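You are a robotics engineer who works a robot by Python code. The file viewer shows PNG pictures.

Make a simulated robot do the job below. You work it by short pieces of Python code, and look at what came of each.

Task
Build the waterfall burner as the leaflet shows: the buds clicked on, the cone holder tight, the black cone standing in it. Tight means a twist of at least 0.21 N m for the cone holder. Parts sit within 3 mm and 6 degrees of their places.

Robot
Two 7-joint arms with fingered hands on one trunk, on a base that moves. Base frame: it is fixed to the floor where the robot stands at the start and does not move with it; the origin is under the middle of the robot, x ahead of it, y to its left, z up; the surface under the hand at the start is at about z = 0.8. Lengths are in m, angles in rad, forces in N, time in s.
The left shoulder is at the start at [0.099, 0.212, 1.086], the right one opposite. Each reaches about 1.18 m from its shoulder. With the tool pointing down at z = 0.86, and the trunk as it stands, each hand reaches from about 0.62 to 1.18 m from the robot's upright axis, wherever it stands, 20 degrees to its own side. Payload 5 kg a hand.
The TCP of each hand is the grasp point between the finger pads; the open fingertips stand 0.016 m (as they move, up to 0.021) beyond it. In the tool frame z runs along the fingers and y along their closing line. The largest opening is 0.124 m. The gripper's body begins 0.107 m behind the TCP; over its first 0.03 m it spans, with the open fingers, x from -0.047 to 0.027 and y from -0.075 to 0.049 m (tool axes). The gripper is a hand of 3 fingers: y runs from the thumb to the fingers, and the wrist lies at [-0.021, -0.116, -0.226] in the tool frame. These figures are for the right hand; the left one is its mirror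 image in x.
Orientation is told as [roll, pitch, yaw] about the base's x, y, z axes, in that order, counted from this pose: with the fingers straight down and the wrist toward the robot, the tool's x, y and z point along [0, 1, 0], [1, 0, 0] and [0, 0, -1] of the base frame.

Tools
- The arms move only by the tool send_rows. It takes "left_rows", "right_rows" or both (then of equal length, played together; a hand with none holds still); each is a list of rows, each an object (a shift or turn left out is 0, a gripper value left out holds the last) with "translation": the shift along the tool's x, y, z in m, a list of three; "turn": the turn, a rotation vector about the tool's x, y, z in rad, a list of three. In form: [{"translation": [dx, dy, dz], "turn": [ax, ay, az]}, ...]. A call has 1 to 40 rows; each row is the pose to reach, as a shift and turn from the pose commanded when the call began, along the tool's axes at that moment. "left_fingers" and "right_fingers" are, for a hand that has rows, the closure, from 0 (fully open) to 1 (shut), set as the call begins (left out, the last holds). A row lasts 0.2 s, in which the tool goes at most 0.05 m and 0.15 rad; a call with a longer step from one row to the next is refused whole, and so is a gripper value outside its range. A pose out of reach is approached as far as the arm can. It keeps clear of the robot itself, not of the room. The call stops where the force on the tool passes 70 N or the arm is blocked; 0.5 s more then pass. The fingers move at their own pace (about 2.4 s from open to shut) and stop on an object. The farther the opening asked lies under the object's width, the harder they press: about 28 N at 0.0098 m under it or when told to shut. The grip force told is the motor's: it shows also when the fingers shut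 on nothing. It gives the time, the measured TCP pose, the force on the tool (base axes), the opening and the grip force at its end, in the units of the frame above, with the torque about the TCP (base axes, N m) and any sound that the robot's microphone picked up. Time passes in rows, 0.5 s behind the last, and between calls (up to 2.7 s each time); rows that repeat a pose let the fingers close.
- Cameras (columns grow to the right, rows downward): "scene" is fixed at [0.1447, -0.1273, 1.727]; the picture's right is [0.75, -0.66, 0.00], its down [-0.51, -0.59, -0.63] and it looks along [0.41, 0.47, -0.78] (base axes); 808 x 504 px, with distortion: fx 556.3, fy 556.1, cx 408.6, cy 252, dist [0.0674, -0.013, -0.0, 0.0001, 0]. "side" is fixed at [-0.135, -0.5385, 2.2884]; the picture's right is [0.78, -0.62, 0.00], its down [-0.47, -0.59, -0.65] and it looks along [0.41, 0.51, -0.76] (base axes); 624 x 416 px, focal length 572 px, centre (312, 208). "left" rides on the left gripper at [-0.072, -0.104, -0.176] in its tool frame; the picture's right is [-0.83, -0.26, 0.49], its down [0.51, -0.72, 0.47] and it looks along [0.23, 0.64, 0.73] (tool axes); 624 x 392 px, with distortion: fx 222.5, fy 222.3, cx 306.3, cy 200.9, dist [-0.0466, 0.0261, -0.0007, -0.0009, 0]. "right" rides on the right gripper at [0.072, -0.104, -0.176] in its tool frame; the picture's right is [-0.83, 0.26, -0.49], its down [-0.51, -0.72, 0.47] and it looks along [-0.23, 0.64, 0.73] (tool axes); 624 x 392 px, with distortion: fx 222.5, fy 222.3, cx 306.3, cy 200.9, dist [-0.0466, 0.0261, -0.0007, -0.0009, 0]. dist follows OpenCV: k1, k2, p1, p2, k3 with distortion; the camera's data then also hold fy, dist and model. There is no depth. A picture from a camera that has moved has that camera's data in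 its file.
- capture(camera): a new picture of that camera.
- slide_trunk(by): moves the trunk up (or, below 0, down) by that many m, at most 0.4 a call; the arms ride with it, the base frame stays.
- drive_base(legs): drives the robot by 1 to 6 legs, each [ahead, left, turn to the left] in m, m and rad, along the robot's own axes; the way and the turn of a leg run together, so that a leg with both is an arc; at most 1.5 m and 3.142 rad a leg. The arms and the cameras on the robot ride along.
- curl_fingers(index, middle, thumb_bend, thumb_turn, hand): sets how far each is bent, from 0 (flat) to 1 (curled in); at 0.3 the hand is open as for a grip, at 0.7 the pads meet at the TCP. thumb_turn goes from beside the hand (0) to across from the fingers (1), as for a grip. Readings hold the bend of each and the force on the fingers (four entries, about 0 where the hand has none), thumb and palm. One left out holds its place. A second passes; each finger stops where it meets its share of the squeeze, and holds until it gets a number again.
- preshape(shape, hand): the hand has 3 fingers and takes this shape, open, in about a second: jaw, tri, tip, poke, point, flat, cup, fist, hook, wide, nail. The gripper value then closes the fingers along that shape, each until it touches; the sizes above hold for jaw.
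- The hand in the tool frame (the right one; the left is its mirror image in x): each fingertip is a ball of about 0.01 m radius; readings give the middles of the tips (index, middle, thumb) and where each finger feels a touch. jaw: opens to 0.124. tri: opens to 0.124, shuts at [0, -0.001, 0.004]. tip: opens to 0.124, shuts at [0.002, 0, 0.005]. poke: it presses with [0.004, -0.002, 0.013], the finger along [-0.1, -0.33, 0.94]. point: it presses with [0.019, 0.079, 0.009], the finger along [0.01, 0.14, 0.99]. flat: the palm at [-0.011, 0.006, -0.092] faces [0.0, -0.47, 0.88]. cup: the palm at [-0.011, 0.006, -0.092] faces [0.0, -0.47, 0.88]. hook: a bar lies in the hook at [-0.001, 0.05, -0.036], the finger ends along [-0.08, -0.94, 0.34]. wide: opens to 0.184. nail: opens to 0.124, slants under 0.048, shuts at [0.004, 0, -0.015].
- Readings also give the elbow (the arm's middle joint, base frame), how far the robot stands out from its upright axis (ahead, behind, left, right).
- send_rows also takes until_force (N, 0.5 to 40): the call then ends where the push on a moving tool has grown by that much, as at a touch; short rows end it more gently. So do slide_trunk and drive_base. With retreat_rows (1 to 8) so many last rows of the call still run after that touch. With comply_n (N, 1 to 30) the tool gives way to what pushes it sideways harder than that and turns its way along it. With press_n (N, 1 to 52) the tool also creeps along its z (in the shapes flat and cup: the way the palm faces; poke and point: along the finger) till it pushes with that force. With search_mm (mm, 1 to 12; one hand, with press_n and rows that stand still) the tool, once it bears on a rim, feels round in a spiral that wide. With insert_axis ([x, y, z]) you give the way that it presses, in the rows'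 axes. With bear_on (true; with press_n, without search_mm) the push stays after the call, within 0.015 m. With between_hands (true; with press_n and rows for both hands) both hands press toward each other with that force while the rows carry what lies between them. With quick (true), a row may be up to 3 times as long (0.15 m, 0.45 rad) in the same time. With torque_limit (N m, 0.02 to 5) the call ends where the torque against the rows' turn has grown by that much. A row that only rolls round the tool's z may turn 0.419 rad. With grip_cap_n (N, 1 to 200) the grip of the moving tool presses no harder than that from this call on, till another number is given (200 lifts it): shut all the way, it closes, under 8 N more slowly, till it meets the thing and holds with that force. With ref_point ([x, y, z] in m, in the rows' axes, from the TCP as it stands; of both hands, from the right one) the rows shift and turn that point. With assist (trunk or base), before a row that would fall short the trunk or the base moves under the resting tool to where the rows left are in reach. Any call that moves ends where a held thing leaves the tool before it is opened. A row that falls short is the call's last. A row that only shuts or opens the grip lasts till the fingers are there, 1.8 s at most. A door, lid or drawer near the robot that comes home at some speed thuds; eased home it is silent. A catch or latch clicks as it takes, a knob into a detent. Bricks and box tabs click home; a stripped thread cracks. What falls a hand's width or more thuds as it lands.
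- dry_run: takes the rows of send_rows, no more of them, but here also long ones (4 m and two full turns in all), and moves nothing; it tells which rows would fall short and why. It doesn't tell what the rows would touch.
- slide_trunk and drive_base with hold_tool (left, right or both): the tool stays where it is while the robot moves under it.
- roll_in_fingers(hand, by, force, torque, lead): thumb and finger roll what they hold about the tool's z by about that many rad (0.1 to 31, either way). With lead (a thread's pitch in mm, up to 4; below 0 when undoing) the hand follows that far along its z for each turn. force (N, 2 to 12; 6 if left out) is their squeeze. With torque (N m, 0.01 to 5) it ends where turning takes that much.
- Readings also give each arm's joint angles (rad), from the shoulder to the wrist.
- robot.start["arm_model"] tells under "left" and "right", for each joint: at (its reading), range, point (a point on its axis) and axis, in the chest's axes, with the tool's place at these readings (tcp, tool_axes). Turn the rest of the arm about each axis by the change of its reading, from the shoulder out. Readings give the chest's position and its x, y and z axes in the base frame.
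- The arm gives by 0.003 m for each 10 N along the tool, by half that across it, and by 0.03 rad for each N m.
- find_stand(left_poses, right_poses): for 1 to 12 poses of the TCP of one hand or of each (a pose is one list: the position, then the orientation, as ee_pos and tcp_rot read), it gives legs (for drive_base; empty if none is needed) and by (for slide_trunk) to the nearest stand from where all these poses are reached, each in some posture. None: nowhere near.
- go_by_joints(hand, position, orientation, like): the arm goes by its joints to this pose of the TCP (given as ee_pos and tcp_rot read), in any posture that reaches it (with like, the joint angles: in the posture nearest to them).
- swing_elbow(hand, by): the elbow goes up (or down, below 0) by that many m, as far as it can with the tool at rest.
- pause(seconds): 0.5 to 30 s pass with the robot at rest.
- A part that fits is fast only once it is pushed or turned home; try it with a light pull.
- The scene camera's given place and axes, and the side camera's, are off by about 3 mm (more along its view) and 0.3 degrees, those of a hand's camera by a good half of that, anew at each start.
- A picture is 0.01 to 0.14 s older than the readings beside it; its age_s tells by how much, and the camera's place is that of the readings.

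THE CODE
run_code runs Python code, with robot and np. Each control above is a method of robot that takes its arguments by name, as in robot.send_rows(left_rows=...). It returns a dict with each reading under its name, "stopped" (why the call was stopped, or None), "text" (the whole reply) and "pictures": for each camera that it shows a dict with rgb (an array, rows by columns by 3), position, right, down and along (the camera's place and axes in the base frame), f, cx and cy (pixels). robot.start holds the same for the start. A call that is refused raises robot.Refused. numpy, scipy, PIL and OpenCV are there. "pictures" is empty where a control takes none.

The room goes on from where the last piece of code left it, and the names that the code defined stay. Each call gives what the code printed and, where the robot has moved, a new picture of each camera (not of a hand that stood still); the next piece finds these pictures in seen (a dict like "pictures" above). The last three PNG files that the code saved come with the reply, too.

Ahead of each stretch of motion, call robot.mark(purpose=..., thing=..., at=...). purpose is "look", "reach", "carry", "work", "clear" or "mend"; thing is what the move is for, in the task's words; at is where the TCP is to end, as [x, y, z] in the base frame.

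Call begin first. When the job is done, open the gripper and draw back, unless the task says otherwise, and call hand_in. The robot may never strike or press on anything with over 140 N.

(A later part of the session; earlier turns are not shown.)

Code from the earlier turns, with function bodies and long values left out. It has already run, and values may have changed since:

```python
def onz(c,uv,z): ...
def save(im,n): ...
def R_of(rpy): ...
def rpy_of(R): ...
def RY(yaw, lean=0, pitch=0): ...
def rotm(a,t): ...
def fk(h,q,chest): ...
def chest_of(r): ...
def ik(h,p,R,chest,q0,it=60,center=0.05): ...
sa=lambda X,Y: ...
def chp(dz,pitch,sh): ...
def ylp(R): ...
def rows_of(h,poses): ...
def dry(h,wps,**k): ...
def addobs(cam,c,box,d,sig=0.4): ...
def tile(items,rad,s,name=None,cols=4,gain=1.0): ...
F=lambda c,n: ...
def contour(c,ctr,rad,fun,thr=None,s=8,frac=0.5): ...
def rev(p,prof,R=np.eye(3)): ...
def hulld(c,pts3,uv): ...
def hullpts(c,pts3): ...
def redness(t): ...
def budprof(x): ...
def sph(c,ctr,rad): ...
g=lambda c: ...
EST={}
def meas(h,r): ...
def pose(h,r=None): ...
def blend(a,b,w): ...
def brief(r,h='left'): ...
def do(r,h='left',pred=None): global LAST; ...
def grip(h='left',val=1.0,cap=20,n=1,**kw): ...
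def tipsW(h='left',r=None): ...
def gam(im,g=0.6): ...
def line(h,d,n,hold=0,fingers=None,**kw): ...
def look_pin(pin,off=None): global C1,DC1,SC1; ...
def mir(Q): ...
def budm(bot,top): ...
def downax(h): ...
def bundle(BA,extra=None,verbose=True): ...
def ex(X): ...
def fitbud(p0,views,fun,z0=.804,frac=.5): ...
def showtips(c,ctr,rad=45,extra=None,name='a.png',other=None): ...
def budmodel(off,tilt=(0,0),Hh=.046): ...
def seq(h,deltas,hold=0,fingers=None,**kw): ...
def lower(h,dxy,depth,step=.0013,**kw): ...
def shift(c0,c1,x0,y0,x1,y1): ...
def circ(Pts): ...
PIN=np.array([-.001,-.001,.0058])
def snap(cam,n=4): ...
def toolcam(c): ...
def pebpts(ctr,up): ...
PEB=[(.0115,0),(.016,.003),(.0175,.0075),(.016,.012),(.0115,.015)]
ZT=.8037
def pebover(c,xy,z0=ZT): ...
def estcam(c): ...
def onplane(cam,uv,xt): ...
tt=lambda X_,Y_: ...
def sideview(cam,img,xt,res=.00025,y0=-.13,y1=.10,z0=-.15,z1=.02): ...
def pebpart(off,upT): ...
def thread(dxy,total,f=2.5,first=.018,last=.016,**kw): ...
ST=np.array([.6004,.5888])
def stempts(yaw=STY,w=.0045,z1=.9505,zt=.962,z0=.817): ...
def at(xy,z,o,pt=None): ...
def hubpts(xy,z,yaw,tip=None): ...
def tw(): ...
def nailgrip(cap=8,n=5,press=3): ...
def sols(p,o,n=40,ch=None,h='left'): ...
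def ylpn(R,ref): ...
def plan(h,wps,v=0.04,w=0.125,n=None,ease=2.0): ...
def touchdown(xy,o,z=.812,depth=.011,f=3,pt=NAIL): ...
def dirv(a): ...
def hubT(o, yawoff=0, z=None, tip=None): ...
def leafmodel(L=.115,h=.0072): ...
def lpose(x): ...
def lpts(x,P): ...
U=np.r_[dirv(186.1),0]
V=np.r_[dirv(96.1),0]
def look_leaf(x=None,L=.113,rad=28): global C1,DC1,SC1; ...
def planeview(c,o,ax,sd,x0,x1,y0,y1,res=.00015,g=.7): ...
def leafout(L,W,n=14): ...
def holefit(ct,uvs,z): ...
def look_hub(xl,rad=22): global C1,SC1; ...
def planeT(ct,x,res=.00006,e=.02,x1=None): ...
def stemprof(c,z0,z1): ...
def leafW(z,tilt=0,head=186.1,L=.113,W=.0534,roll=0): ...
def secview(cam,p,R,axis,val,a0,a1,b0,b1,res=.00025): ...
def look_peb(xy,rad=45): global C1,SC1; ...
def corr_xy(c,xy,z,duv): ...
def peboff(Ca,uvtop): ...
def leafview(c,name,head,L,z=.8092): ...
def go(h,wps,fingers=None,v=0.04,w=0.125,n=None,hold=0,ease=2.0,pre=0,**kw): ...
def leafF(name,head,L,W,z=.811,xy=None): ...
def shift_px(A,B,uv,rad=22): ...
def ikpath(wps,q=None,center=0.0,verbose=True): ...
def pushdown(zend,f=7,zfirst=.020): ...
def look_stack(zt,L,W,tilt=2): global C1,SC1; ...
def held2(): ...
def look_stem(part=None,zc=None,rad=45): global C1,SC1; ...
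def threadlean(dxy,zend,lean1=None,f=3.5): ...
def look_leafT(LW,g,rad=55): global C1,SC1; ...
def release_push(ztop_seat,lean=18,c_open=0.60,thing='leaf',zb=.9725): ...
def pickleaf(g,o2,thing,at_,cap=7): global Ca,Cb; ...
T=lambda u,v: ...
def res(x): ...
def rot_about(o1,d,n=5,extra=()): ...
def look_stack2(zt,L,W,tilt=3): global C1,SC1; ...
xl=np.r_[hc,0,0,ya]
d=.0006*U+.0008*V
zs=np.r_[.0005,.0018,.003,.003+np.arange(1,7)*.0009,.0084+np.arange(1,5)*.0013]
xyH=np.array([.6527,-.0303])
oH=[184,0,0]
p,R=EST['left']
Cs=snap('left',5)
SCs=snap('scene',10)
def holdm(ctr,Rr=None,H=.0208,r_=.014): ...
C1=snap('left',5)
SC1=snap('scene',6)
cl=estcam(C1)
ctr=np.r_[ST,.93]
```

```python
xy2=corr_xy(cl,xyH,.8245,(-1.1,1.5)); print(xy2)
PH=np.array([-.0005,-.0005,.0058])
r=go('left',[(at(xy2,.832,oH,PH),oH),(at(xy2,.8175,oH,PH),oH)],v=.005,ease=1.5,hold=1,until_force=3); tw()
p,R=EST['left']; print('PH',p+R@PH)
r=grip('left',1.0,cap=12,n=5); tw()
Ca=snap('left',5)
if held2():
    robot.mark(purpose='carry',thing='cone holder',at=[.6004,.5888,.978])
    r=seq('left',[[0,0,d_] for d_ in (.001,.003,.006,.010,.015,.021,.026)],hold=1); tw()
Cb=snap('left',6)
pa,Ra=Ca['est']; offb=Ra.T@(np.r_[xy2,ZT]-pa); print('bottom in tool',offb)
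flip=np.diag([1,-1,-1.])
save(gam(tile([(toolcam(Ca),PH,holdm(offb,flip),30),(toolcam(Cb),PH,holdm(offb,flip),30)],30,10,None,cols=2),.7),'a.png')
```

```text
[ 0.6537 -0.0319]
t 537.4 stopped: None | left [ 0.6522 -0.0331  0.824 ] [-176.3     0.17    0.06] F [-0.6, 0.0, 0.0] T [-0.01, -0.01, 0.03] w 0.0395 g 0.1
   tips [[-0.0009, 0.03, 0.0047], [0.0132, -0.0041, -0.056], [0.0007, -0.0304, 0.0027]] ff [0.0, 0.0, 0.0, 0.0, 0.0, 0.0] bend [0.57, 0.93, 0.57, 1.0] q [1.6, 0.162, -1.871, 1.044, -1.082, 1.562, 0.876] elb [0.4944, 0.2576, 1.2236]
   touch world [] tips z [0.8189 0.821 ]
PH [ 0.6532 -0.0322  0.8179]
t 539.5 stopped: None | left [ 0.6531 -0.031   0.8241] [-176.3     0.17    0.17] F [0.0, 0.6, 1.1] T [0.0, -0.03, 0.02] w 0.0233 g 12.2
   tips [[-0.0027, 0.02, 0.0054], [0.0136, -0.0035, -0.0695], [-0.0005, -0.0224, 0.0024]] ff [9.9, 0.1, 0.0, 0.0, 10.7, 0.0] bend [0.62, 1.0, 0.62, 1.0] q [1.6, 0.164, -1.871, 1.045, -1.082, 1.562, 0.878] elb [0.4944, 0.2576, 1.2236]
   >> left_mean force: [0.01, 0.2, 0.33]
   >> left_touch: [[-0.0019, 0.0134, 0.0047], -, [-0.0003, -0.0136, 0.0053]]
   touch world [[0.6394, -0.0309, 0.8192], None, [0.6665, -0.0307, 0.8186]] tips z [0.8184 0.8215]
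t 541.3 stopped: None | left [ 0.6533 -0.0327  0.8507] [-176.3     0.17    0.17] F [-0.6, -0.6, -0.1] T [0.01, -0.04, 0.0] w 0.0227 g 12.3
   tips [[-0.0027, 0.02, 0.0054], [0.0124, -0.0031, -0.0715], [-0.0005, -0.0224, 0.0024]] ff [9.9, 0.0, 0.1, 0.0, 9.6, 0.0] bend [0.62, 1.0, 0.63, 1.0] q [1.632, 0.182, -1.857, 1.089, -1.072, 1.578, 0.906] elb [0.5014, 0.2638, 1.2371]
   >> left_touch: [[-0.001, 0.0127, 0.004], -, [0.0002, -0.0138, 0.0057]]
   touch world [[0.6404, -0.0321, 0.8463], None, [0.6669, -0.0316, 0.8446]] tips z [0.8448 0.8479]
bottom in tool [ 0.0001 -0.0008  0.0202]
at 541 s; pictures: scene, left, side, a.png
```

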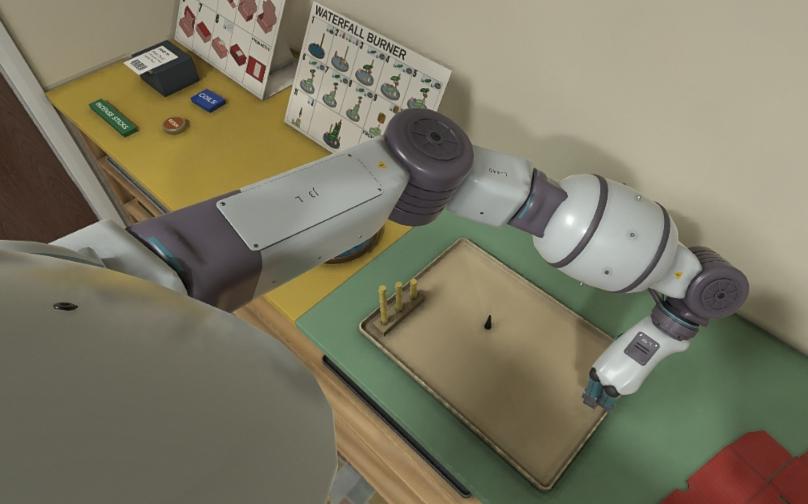

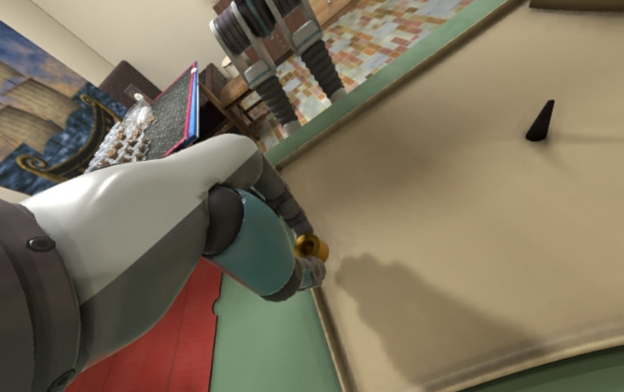

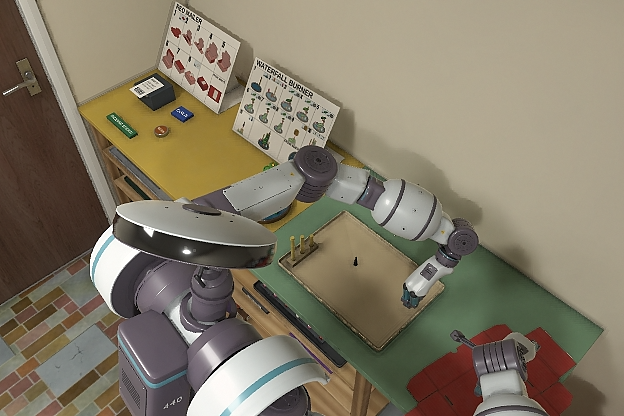

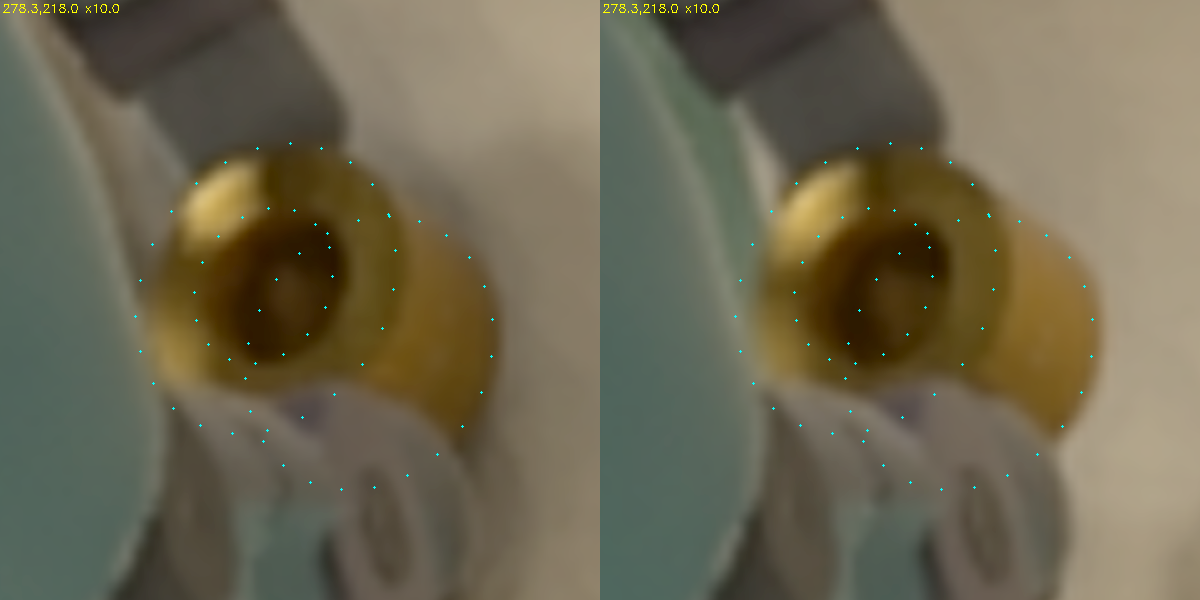

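```python
off=np.array([-.0009,-.0012,.0202]); oS=[115,0,0]; tgt=ST+np.array([.0006,.001])
p,R=EST['left']
w=[(p+[-.002,.014,.055],[182,0,0]),(np.array([.64,.17,.975]),[162,0,0]),(np.array([.606,.535,1.012]),[120,0,0]),(at(tgt,.969,oS,off),oS)]
r=go('left',w,v=.034,w=.11,ease=3,hold=1)
def look_hold(rad=32):
    global C1,SC1
    C1=snap('left',5); SC1=snap('scene',10); p,R=EST['left']; cs=F(SC1,'scene'); cl=estcam(C1)
    M=holdm(off,flip,H=.0198)@R.T+p; st=stempts(); ctr=p+R@off
    im=tile([(cs,ctr,None,rad*.6),(cs,ctr,np.vstack([M,st]),rad*.6),(cl,ctr,None,rad),(cl,ctr,np.vstack([M,st]),rad)],rad,280/rad,None,cols=2)
    save(gam(im,.7),'a.png'); print('holder bottom - stem',ctr-np.r_[ST,0])
look_hold()
```

```text
t 546.5 stopped: None | left [0.5976 0.5906 0.9872] [115.39  -0.34   0.  ] F [0.4, -0.2, -0.2] T [0.02, -0.01, 0.04] w 0.0232 g 11.9
   tips [[-0.0027, 0.02, 0.0054], [0.0124, -0.0031, -0.0715], [-0.0005, -0.0224, 0.0024]] ff [10.1, 0.1, 0.0, 0.0, 9.9, 0.0] bend [0.62, 1.0, 0.62, 1.0] q [2.065, 1.157, -2.166, 1.686, -1.883, 1.723, -0.595] elb [0.2516, 0.6379, 1.3783]
   >> left_touch: [[-0.0015, 0.0134, 0.0056], -, [-0.0007, -0.0141, 0.0058]]
holder bottom - stem [-0.0016  0.001   0.967 ]
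at 547 s; pictures: scene, left, side, a.png
```

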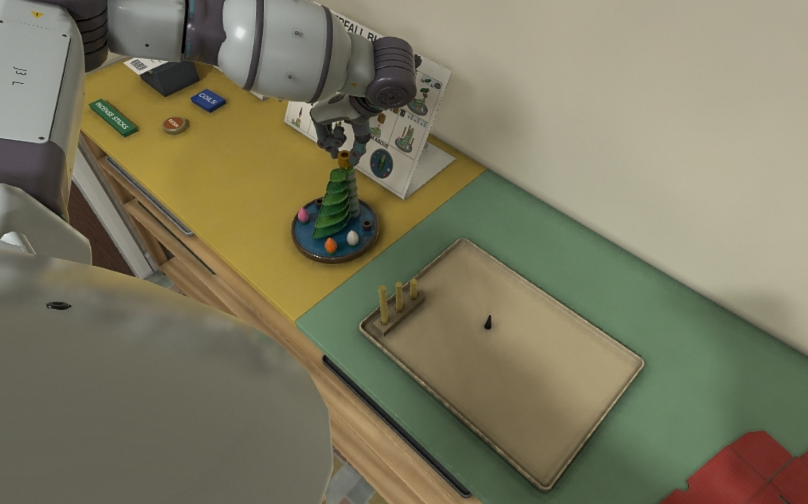

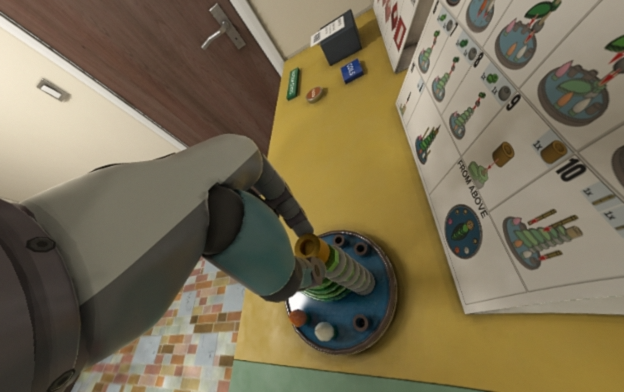

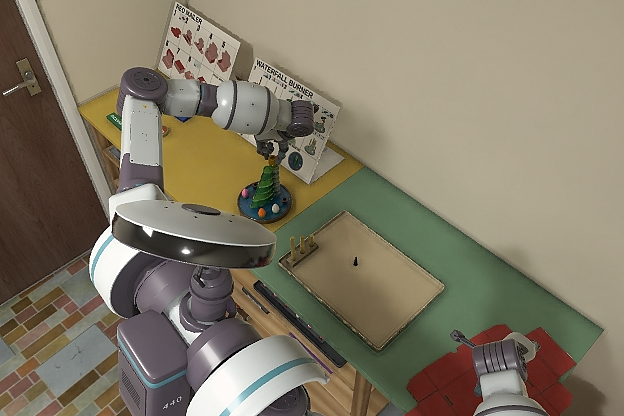

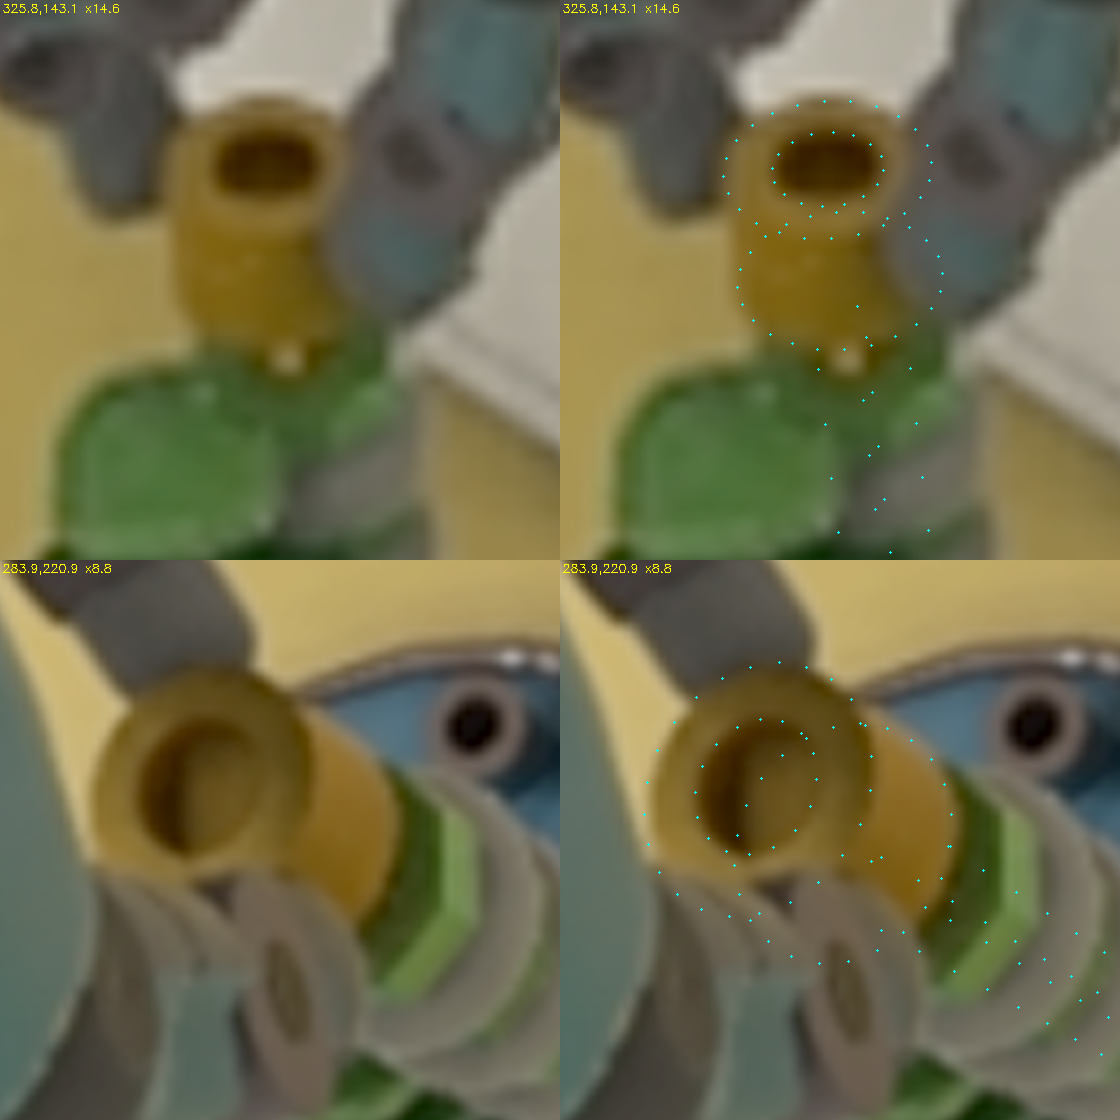

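```python
p,R=EST['left']; cs=F(SC1,'scene'); cl=estcam(C1)
LW=np.vstack([leafW(.952,0,L=.046,W=.031),hullpts(cl,rev(np.r_[ST,.930],PEB))]); ctr=np.r_[ST,.95]
LW2=np.vstack([leafW(.952,0,L=.046,W=.031),hullpts(cs,rev(np.r_[ST,.930],PEB))])
save(gam(tile([(cl,ctr,LW,26),(cs,ctr,LW2,18)],26,13,None,cols=2),.65),'a.png')
```

```text
at 547 s; pictures: a.png
```

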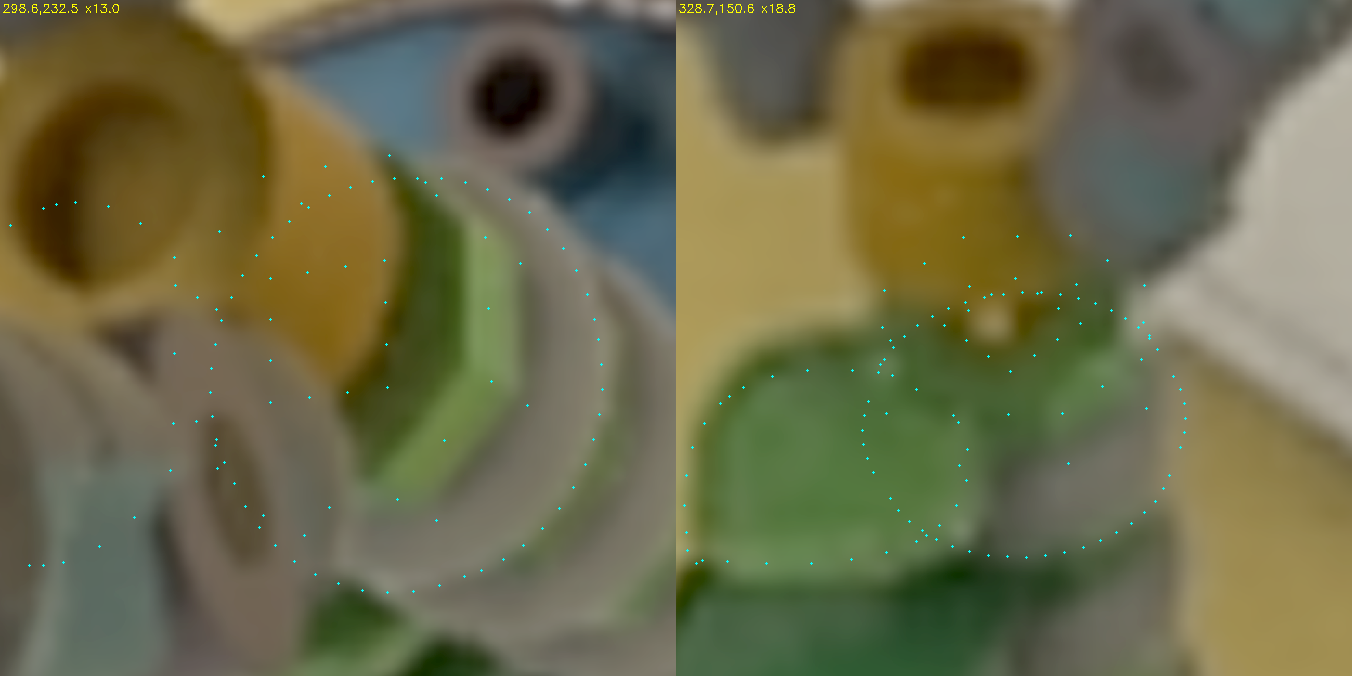

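```python
d=np.array([.0011,-.0002,0])
zs=np.r_[.0003,.001,.002,.002+np.arange(1,14)*.0009]
r=seq('left',[d+[0,0,-z] for z in zs],until_force=3); tw()
look_hold()
```

```text
t 549.5 stopped: stopped in row 12 (left hand): the force on the tool changed by as much as was asked; the commanded pose now lies on the row's line, as far along as the tool got | left [0.5992 0.5903 0.9804] [115.39  -0.34   0.  ] F [-0.2, 0.3, 1.2] T [-0.02, 0.0, -0.03] w 0.0224 g 11.8
   tips [[-0.0027, 0.02, 0.0054], [0.0124, -0.0031, -0.0715], [-0.0016, -0.0223, 0.0031]] ff [10.1, 0.0, 0.0, 0.0, 10.3, 0.0] bend [0.62, 1.0, 0.63, 1.0] q [2.051, 1.152, -2.164, 1.679, -1.885, 1.712, -0.59] elb [0.2528, 0.6356, 1.3709]
   >> left_touch: [[-0.0013, 0.0144, 0.0059], -, [-0.0008, -0.014, 0.0054]]
   >> stopped in row 12 (left hand): the force on the tool changed by as much as was asked; the commanded pose now lies on the row's line, as far along as the tool got
   touch world [[0.5942, 0.6039, 0.9745], None, [0.6059, 0.578, 0.975]] tips z [0.975  0.9773]
holder bottom - stem [0.     0.0007 0.9602]
at 549 s; pictures: scene, left, side, a.png
```

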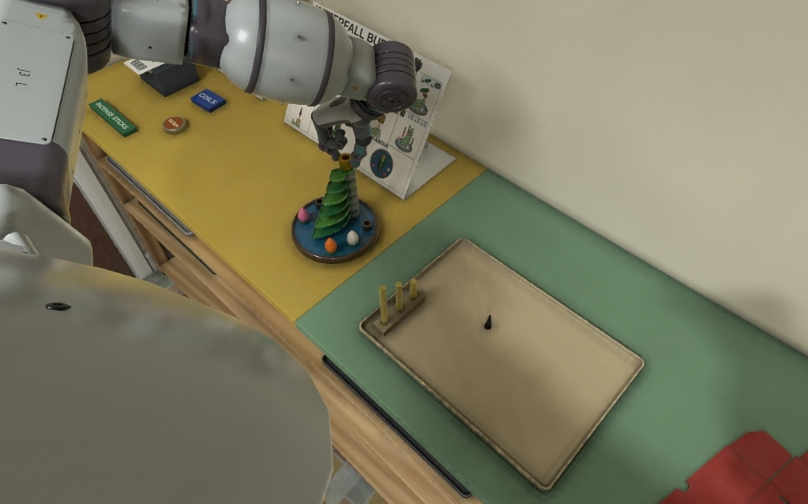

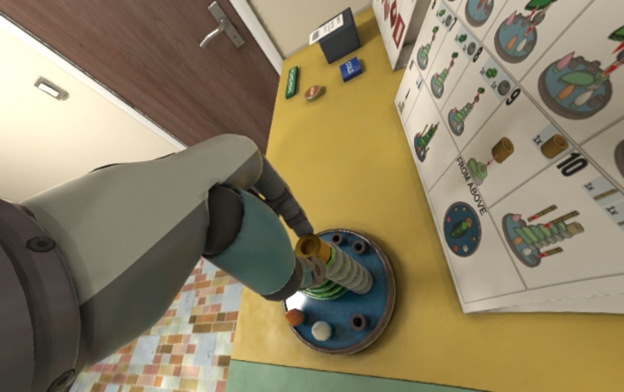

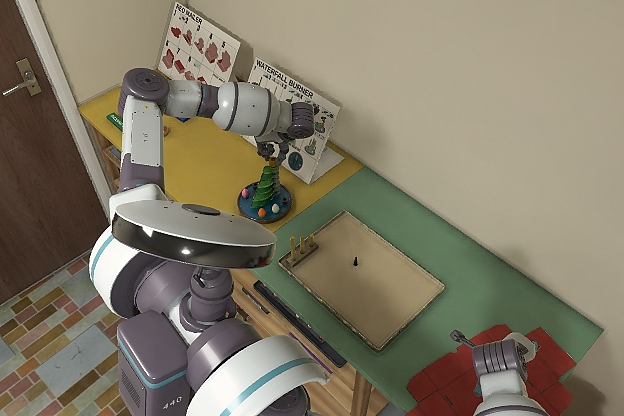

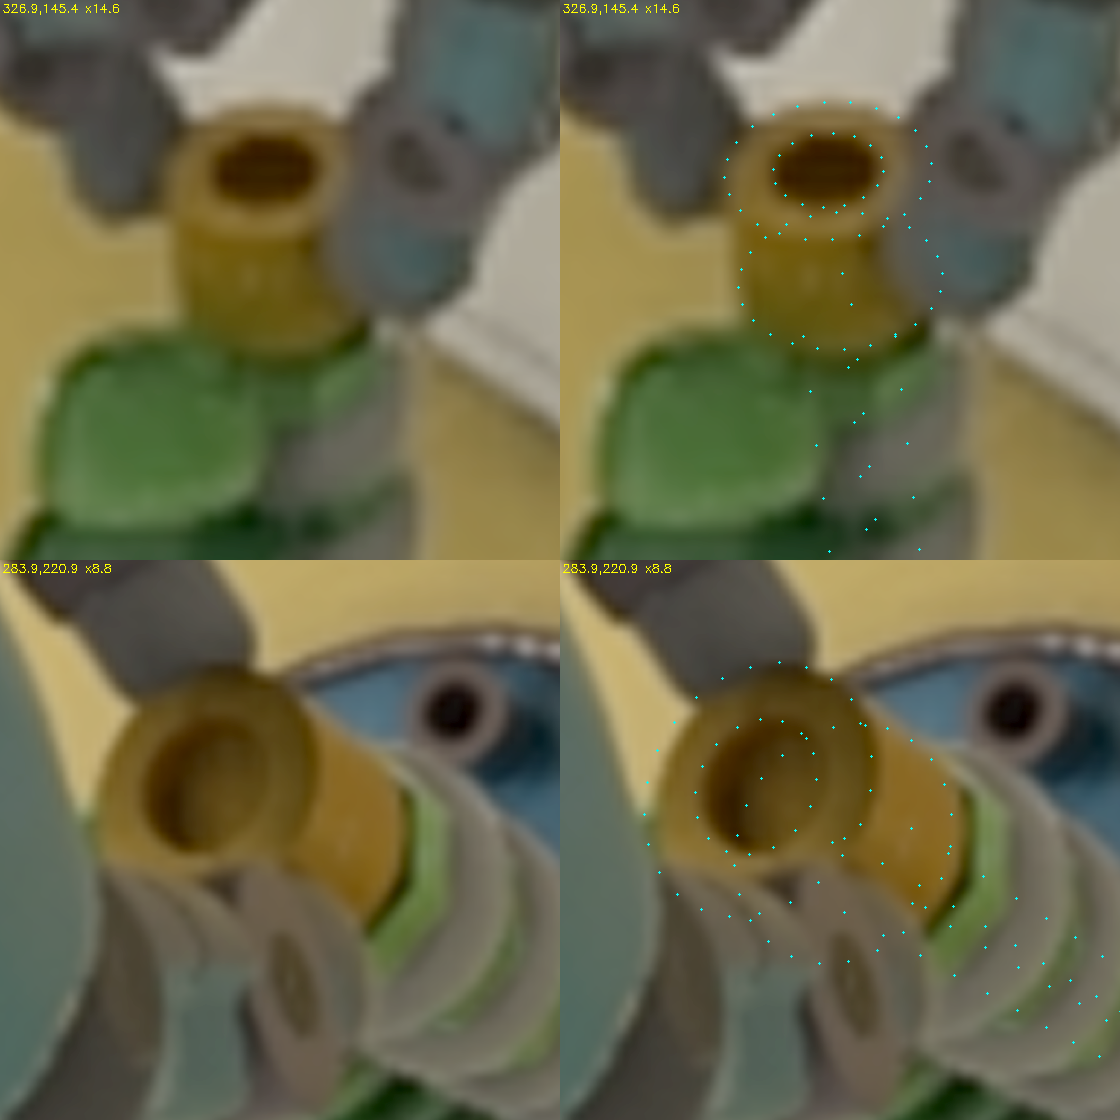

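```python
robot.mark(purpose='work',thing='cone holder',at=[.5992,.5903,.973])
H0=(C1,SC1)
r=do(robot.roll_in_fingers(hand='left',by=6.28,force=6,torque=0.25,lead=1.25)); tw()
look_hold()
```

```text
t 571.9 stopped: None | left [0.5991 0.5909 0.9794] [115.51  -0.34   0.  ] F [-0.7, 0.0, -0.1] T [0.0, -0.02, 0.0] w 0.0299 g 0.1
   tips [[-0.0025, 0.0257, 0.0059], [0.0123, -0.0028, -0.0619], [-0.0017, -0.0255, 0.0028]] ff [0.0, 0.0, 0.0, 0.1, 0.0, 0.0] bend [0.59, 0.96, 0.6, 1.0] q [2.049, 1.15, -2.166, 1.677, -1.887, 1.71, -0.59] elb [0.2578, 0.6342, 1.3701]
   >> fingers rolled: 6.248
   >> strokes: 11
   touch world [] tips z [0.9735 0.9766]
holder bottom - stem [-0.0001  0.0014  0.9592]
at 572 s; pictures: scene, left, side, a.png
```

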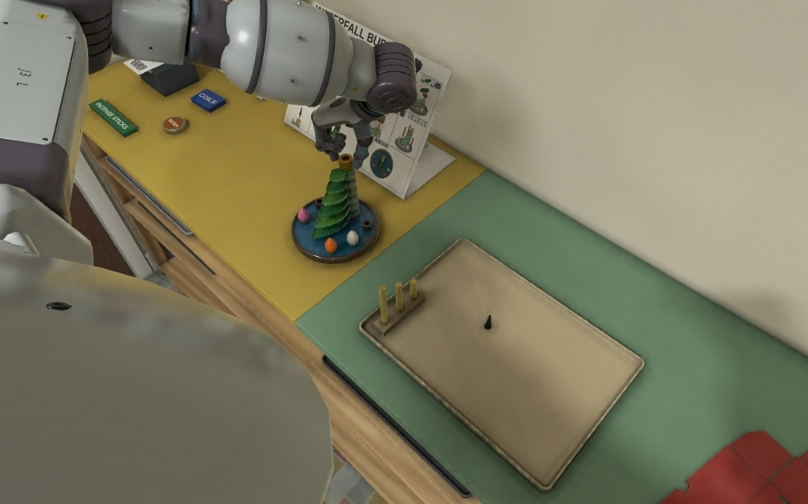

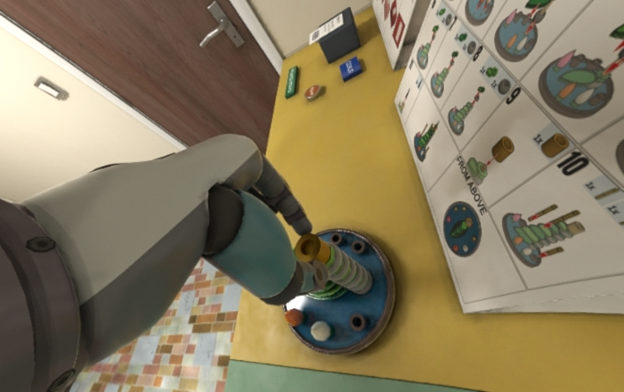

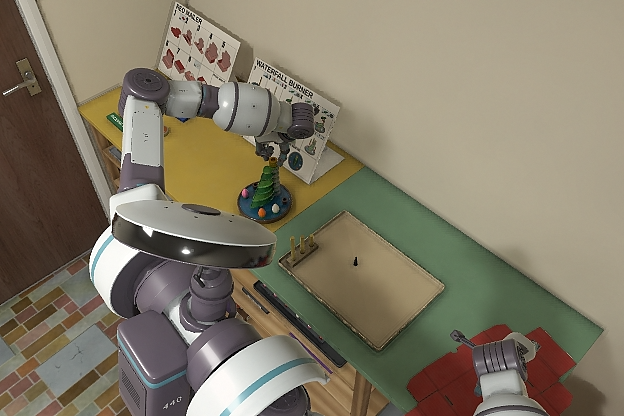

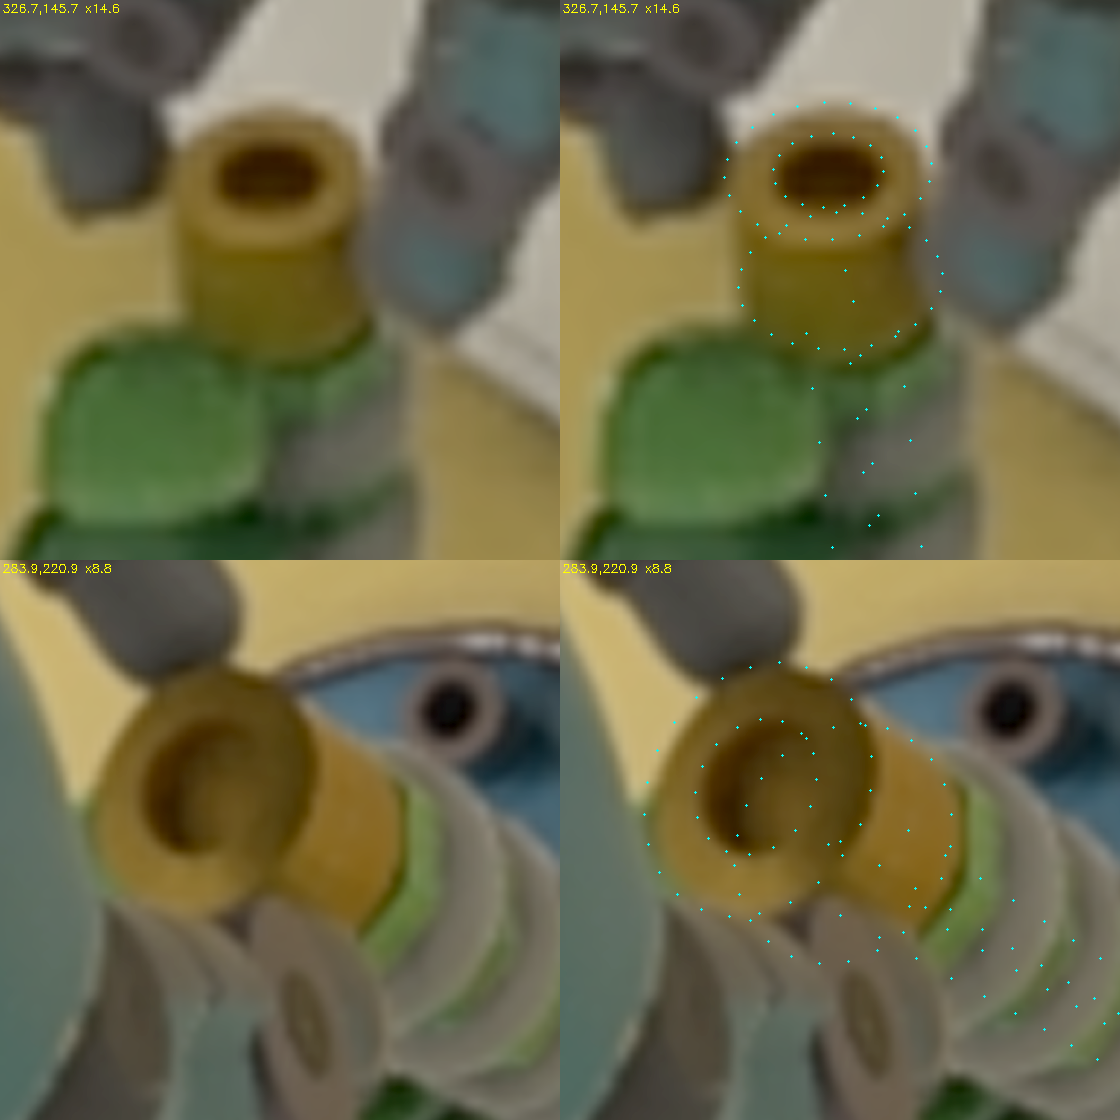

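```python
def recess(c,uv0,rad=4.5):
    im=c['rgb'].astype(float).sum(2); ys,xs=np.mgrid[0:im.shape[0],0:im.shape[1]]
    m=((xs-uv0[0])**2/rad**2+(ys-uv0[1])**2/(rad*.75)**2)<1
    w_=np.clip(np.percentile(im[m],75)-im,0,None)*m
    return np.array([(w_*xs).sum(),(w_*ys).sum()])/w_.sum()
print(recess(H0[1],(345,157.1)),recess(SC1,(345.1,157.8)))
r=do(robot.roll_in_fingers(hand='left',by=16.5,force=6,torque=0.1,lead=1.5)); tw()
look_hold()
```

```text
[345.0295 157.0353] [345.1733 157.7152]
t 625.5 stopped: None | left [0.5988 0.5911 0.9789] [115.51  -0.34   0.  ] F [0.5, 0.2, 0.1] T [-0.04, 0.01, -0.03] w 0.0327 g 0.0
   tips [[-0.0035, 0.0252, 0.005], [0.0123, -0.0033, -0.0616], [0.0008, -0.0271, 0.003]] ff [0.0, 0.0, 0.0, 0.0, 0.0, 0.0] bend [0.6, 0.95, 0.59, 1.0] q [2.047, 1.152, -2.164, 1.677, -1.887, 1.71, -0.59] elb [0.2532, 0.6352, 1.3712]
   >> left_mean force: [-0.49, 0.22, 0.21]
   >> fingers rolled: 16.476
   >> strokes: 26
   touch world [] tips z [0.9739 0.9759]
holder bottom - stem [-0.0004  0.0016  0.9587]
at 625 s; pictures: scene, side, a.png
```

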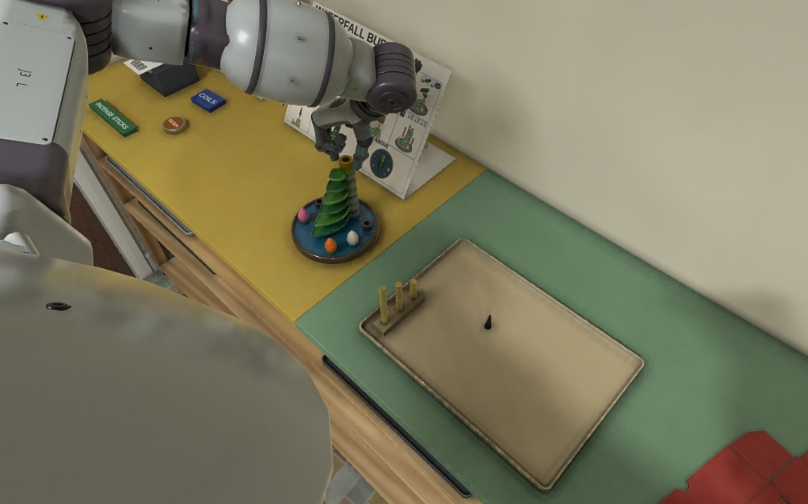

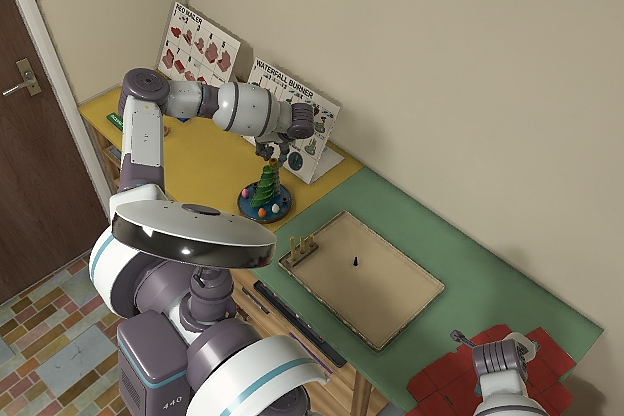

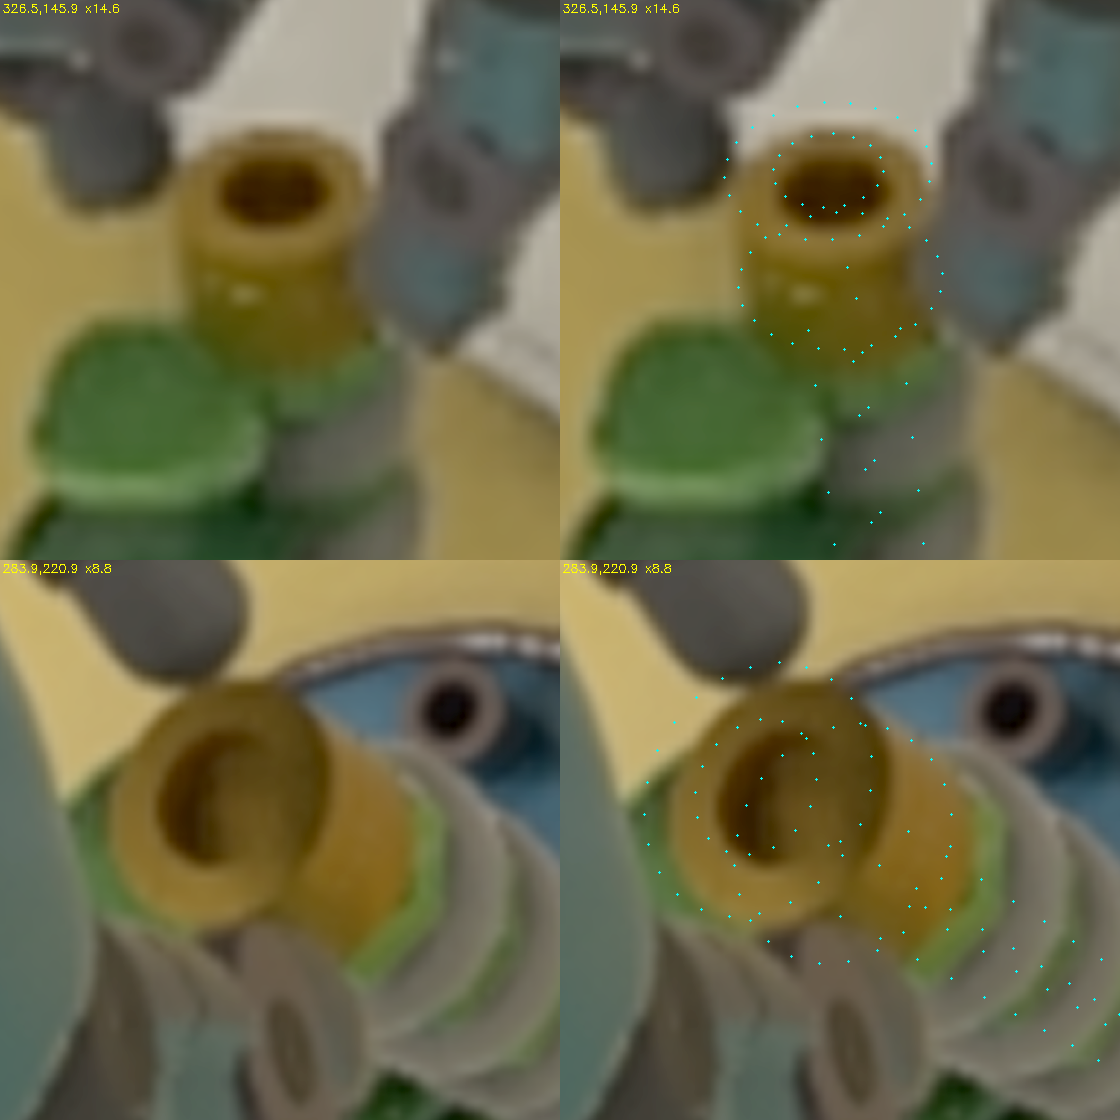

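```python
print(recess(SC1,(345.2,159)))
ct=toolcam(C1); a_=onz(ct,np.array([308.8,247.8]),.004); print('axis in tool',a_)
p,R=EST['left']; d=R@np.r_[a_[:2]-[-.001,-.001],0]; d[2]=0; print(d)
r=seq('left',[d*.6+[0,0,-.002],d*.6+[0,0,-.005],d*.6+[0,0,-.0074]],hold=1,until_force=3); tw()
r=do(robot.roll_in_fingers(hand='left',by=16.5,force=6,torque=0.1,lead=1.25)); tw()
look_hold(); print(recess(SC1,(345.3,159.6)))
```

```text
[345.2934 159.0337]
axis in tool [-0.0017 -0.0016  0.004 ]
[ 0.0009 -0.0002  0.    ]
t 626.5 stopped: None | left [0.5999 0.5891 0.9699] [115.51  -0.34   0.  ] F [-0.3, 0.5, -0.2] T [0.0, 0.02, -0.03] w 0.0332 g 0.0
   tips [[-0.0004, 0.0258, 0.0048], [0.0117, -0.0039, -0.057], [0.0001, -0.0269, 0.0026]] ff [0.0, 0.0, 0.1, 0.1, 0.0, 0.0] bend [0.59, 0.93, 0.59, 1.0] q [2.033, 1.145, -2.164, 1.67, -1.888, 1.698, -0.585] elb [0.2559, 0.6329, 1.3688]
   touch world [] tips z [0.9651 0.9673]
t 682.2 stopped: None | left [0.5999 0.5911 0.9667] [115.51  -0.34   0.  ] F [0.2, 0.5, 0.3] T [0.02, 0.0, 0.04] w 0.0332 g 0.0
   tips [[-0.0029, 0.0255, 0.0049], [0.0119, -0.0023, -0.0623], [0.002, -0.0286, 0.0023]] ff [0.1, 0.0, 0.0, 0.1, 0.1, 0.0] bend [0.59, 0.95, 0.59, 1.0] q [2.028, 1.145, -2.164, 1.669, -1.89, 1.695, -0.583] elb [0.2587, 0.6334, 1.3706]
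   >> left_mean force: [-0.75, 0.77, 0.2]
   >> fingers rolled: 16.458
   >> strokes: 27
   touch world [] tips z [0.9618 0.9644]
holder bottom - stem [0.0007 0.0016 0.9465]
[345.255  159.0304]
at 682 s; pictures: scene, left, side, a.png
```

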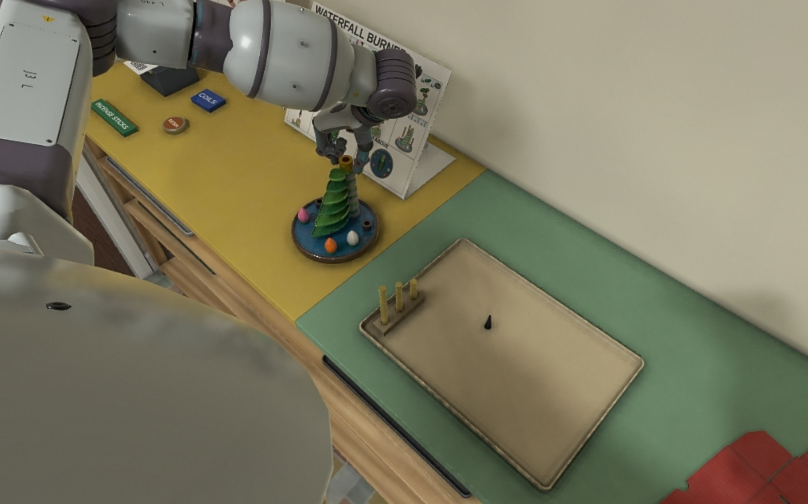

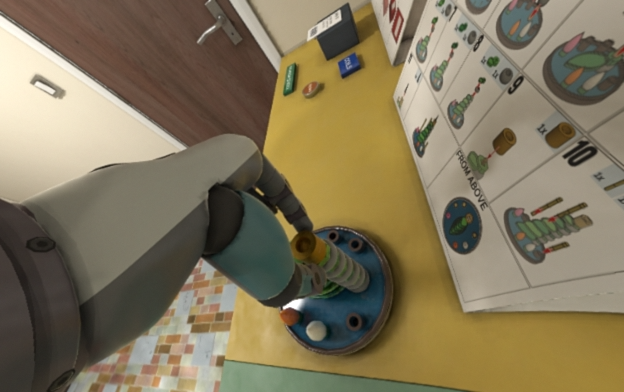

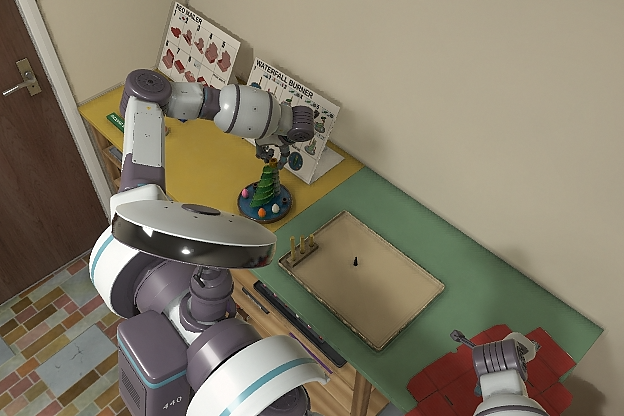

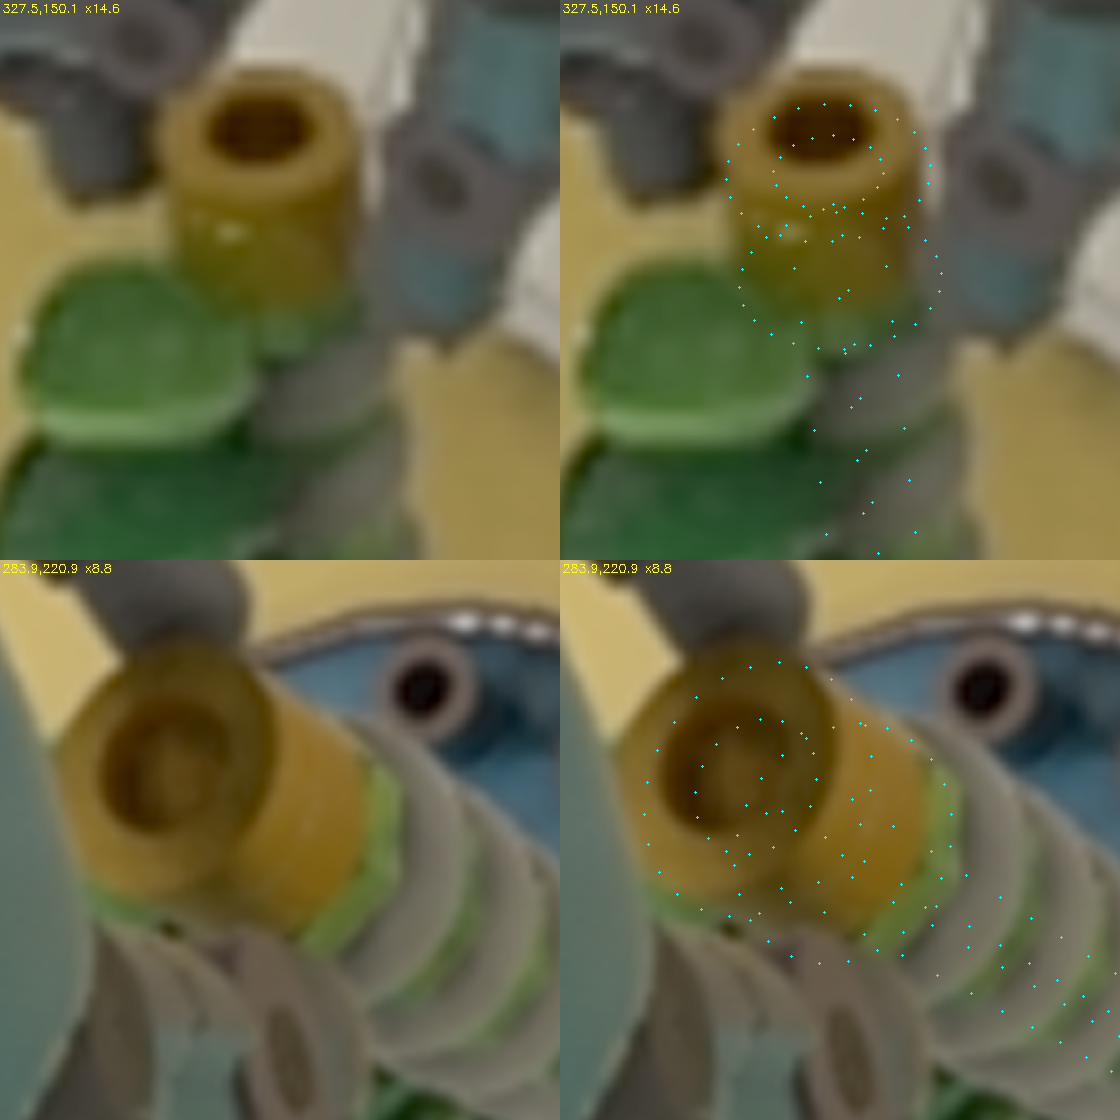

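```python
S_before=snap('scene',10)
r=seq('left',[[0,0,.002],[0,0,.004]],hold=0)
r=grip('left',1.0,cap=28,n=4); tw()
Tq=[robot.capture(camera='left') for i in range(1)]
print([k for k in Tq[0].keys()])
```

```text
t 683.0 stopped: None | left [0.6003 0.5893 0.9714] [115.51  -0.34   0.  ] F [0.5, -0.1, -0.5] T [-0.05, 0.01, 0.02] w 0.0336 g 0.1
   tips [[-0.0007, 0.0259, 0.0053], [0.0126, -0.0039, -0.057], [0.001, -0.0282, 0.0031]] ff [0.1, 0.0, 0.0, 0.0, 0.1, 0.0] bend [0.58, 0.93, 0.59, 1.0] q [2.032, 1.147, -2.162, 1.67, -1.89, 1.7, -0.585] elb [0.2578, 0.6332, 1.3698]
t 684.9 stopped: None | left [0.6001 0.5895 0.9709] [115.51  -0.34  -0.11] F [-1.1, 0.9, 0.6] T [0.07, 0.03, 0.0] w 0.0208 g 28.2
   tips [[-0.0023, 0.0191, 0.0052], [0.0132, -0.0034, -0.0704], [0.0008, -0.0218, 0.0025]] ff [25.4, 0.1, 0.0, 0.0, 24.6, 0.0] bend [0.63, 1.0, 0.62, 1.0] q [2.032, 1.147, -2.162, 1.67, -1.89, 1.702, -0.585] elb [0.2573, 0.6353, 1.3691]
   >> left_mean force: [-0.51, 0.3, 0.04]
   >> left_touch: [[-0.0025, 0.0138, 0.005], -, [-0.0014, -0.0141, 0.0032]]
   touch world [[0.5964, 0.6034, 0.966], None, [0.6074, 0.5777, 0.9678]] tips z [0.9658 0.9685]
['stopped', 'text', 'taken', 'pictures']
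at 685 s; pictures: scene, left, side
```

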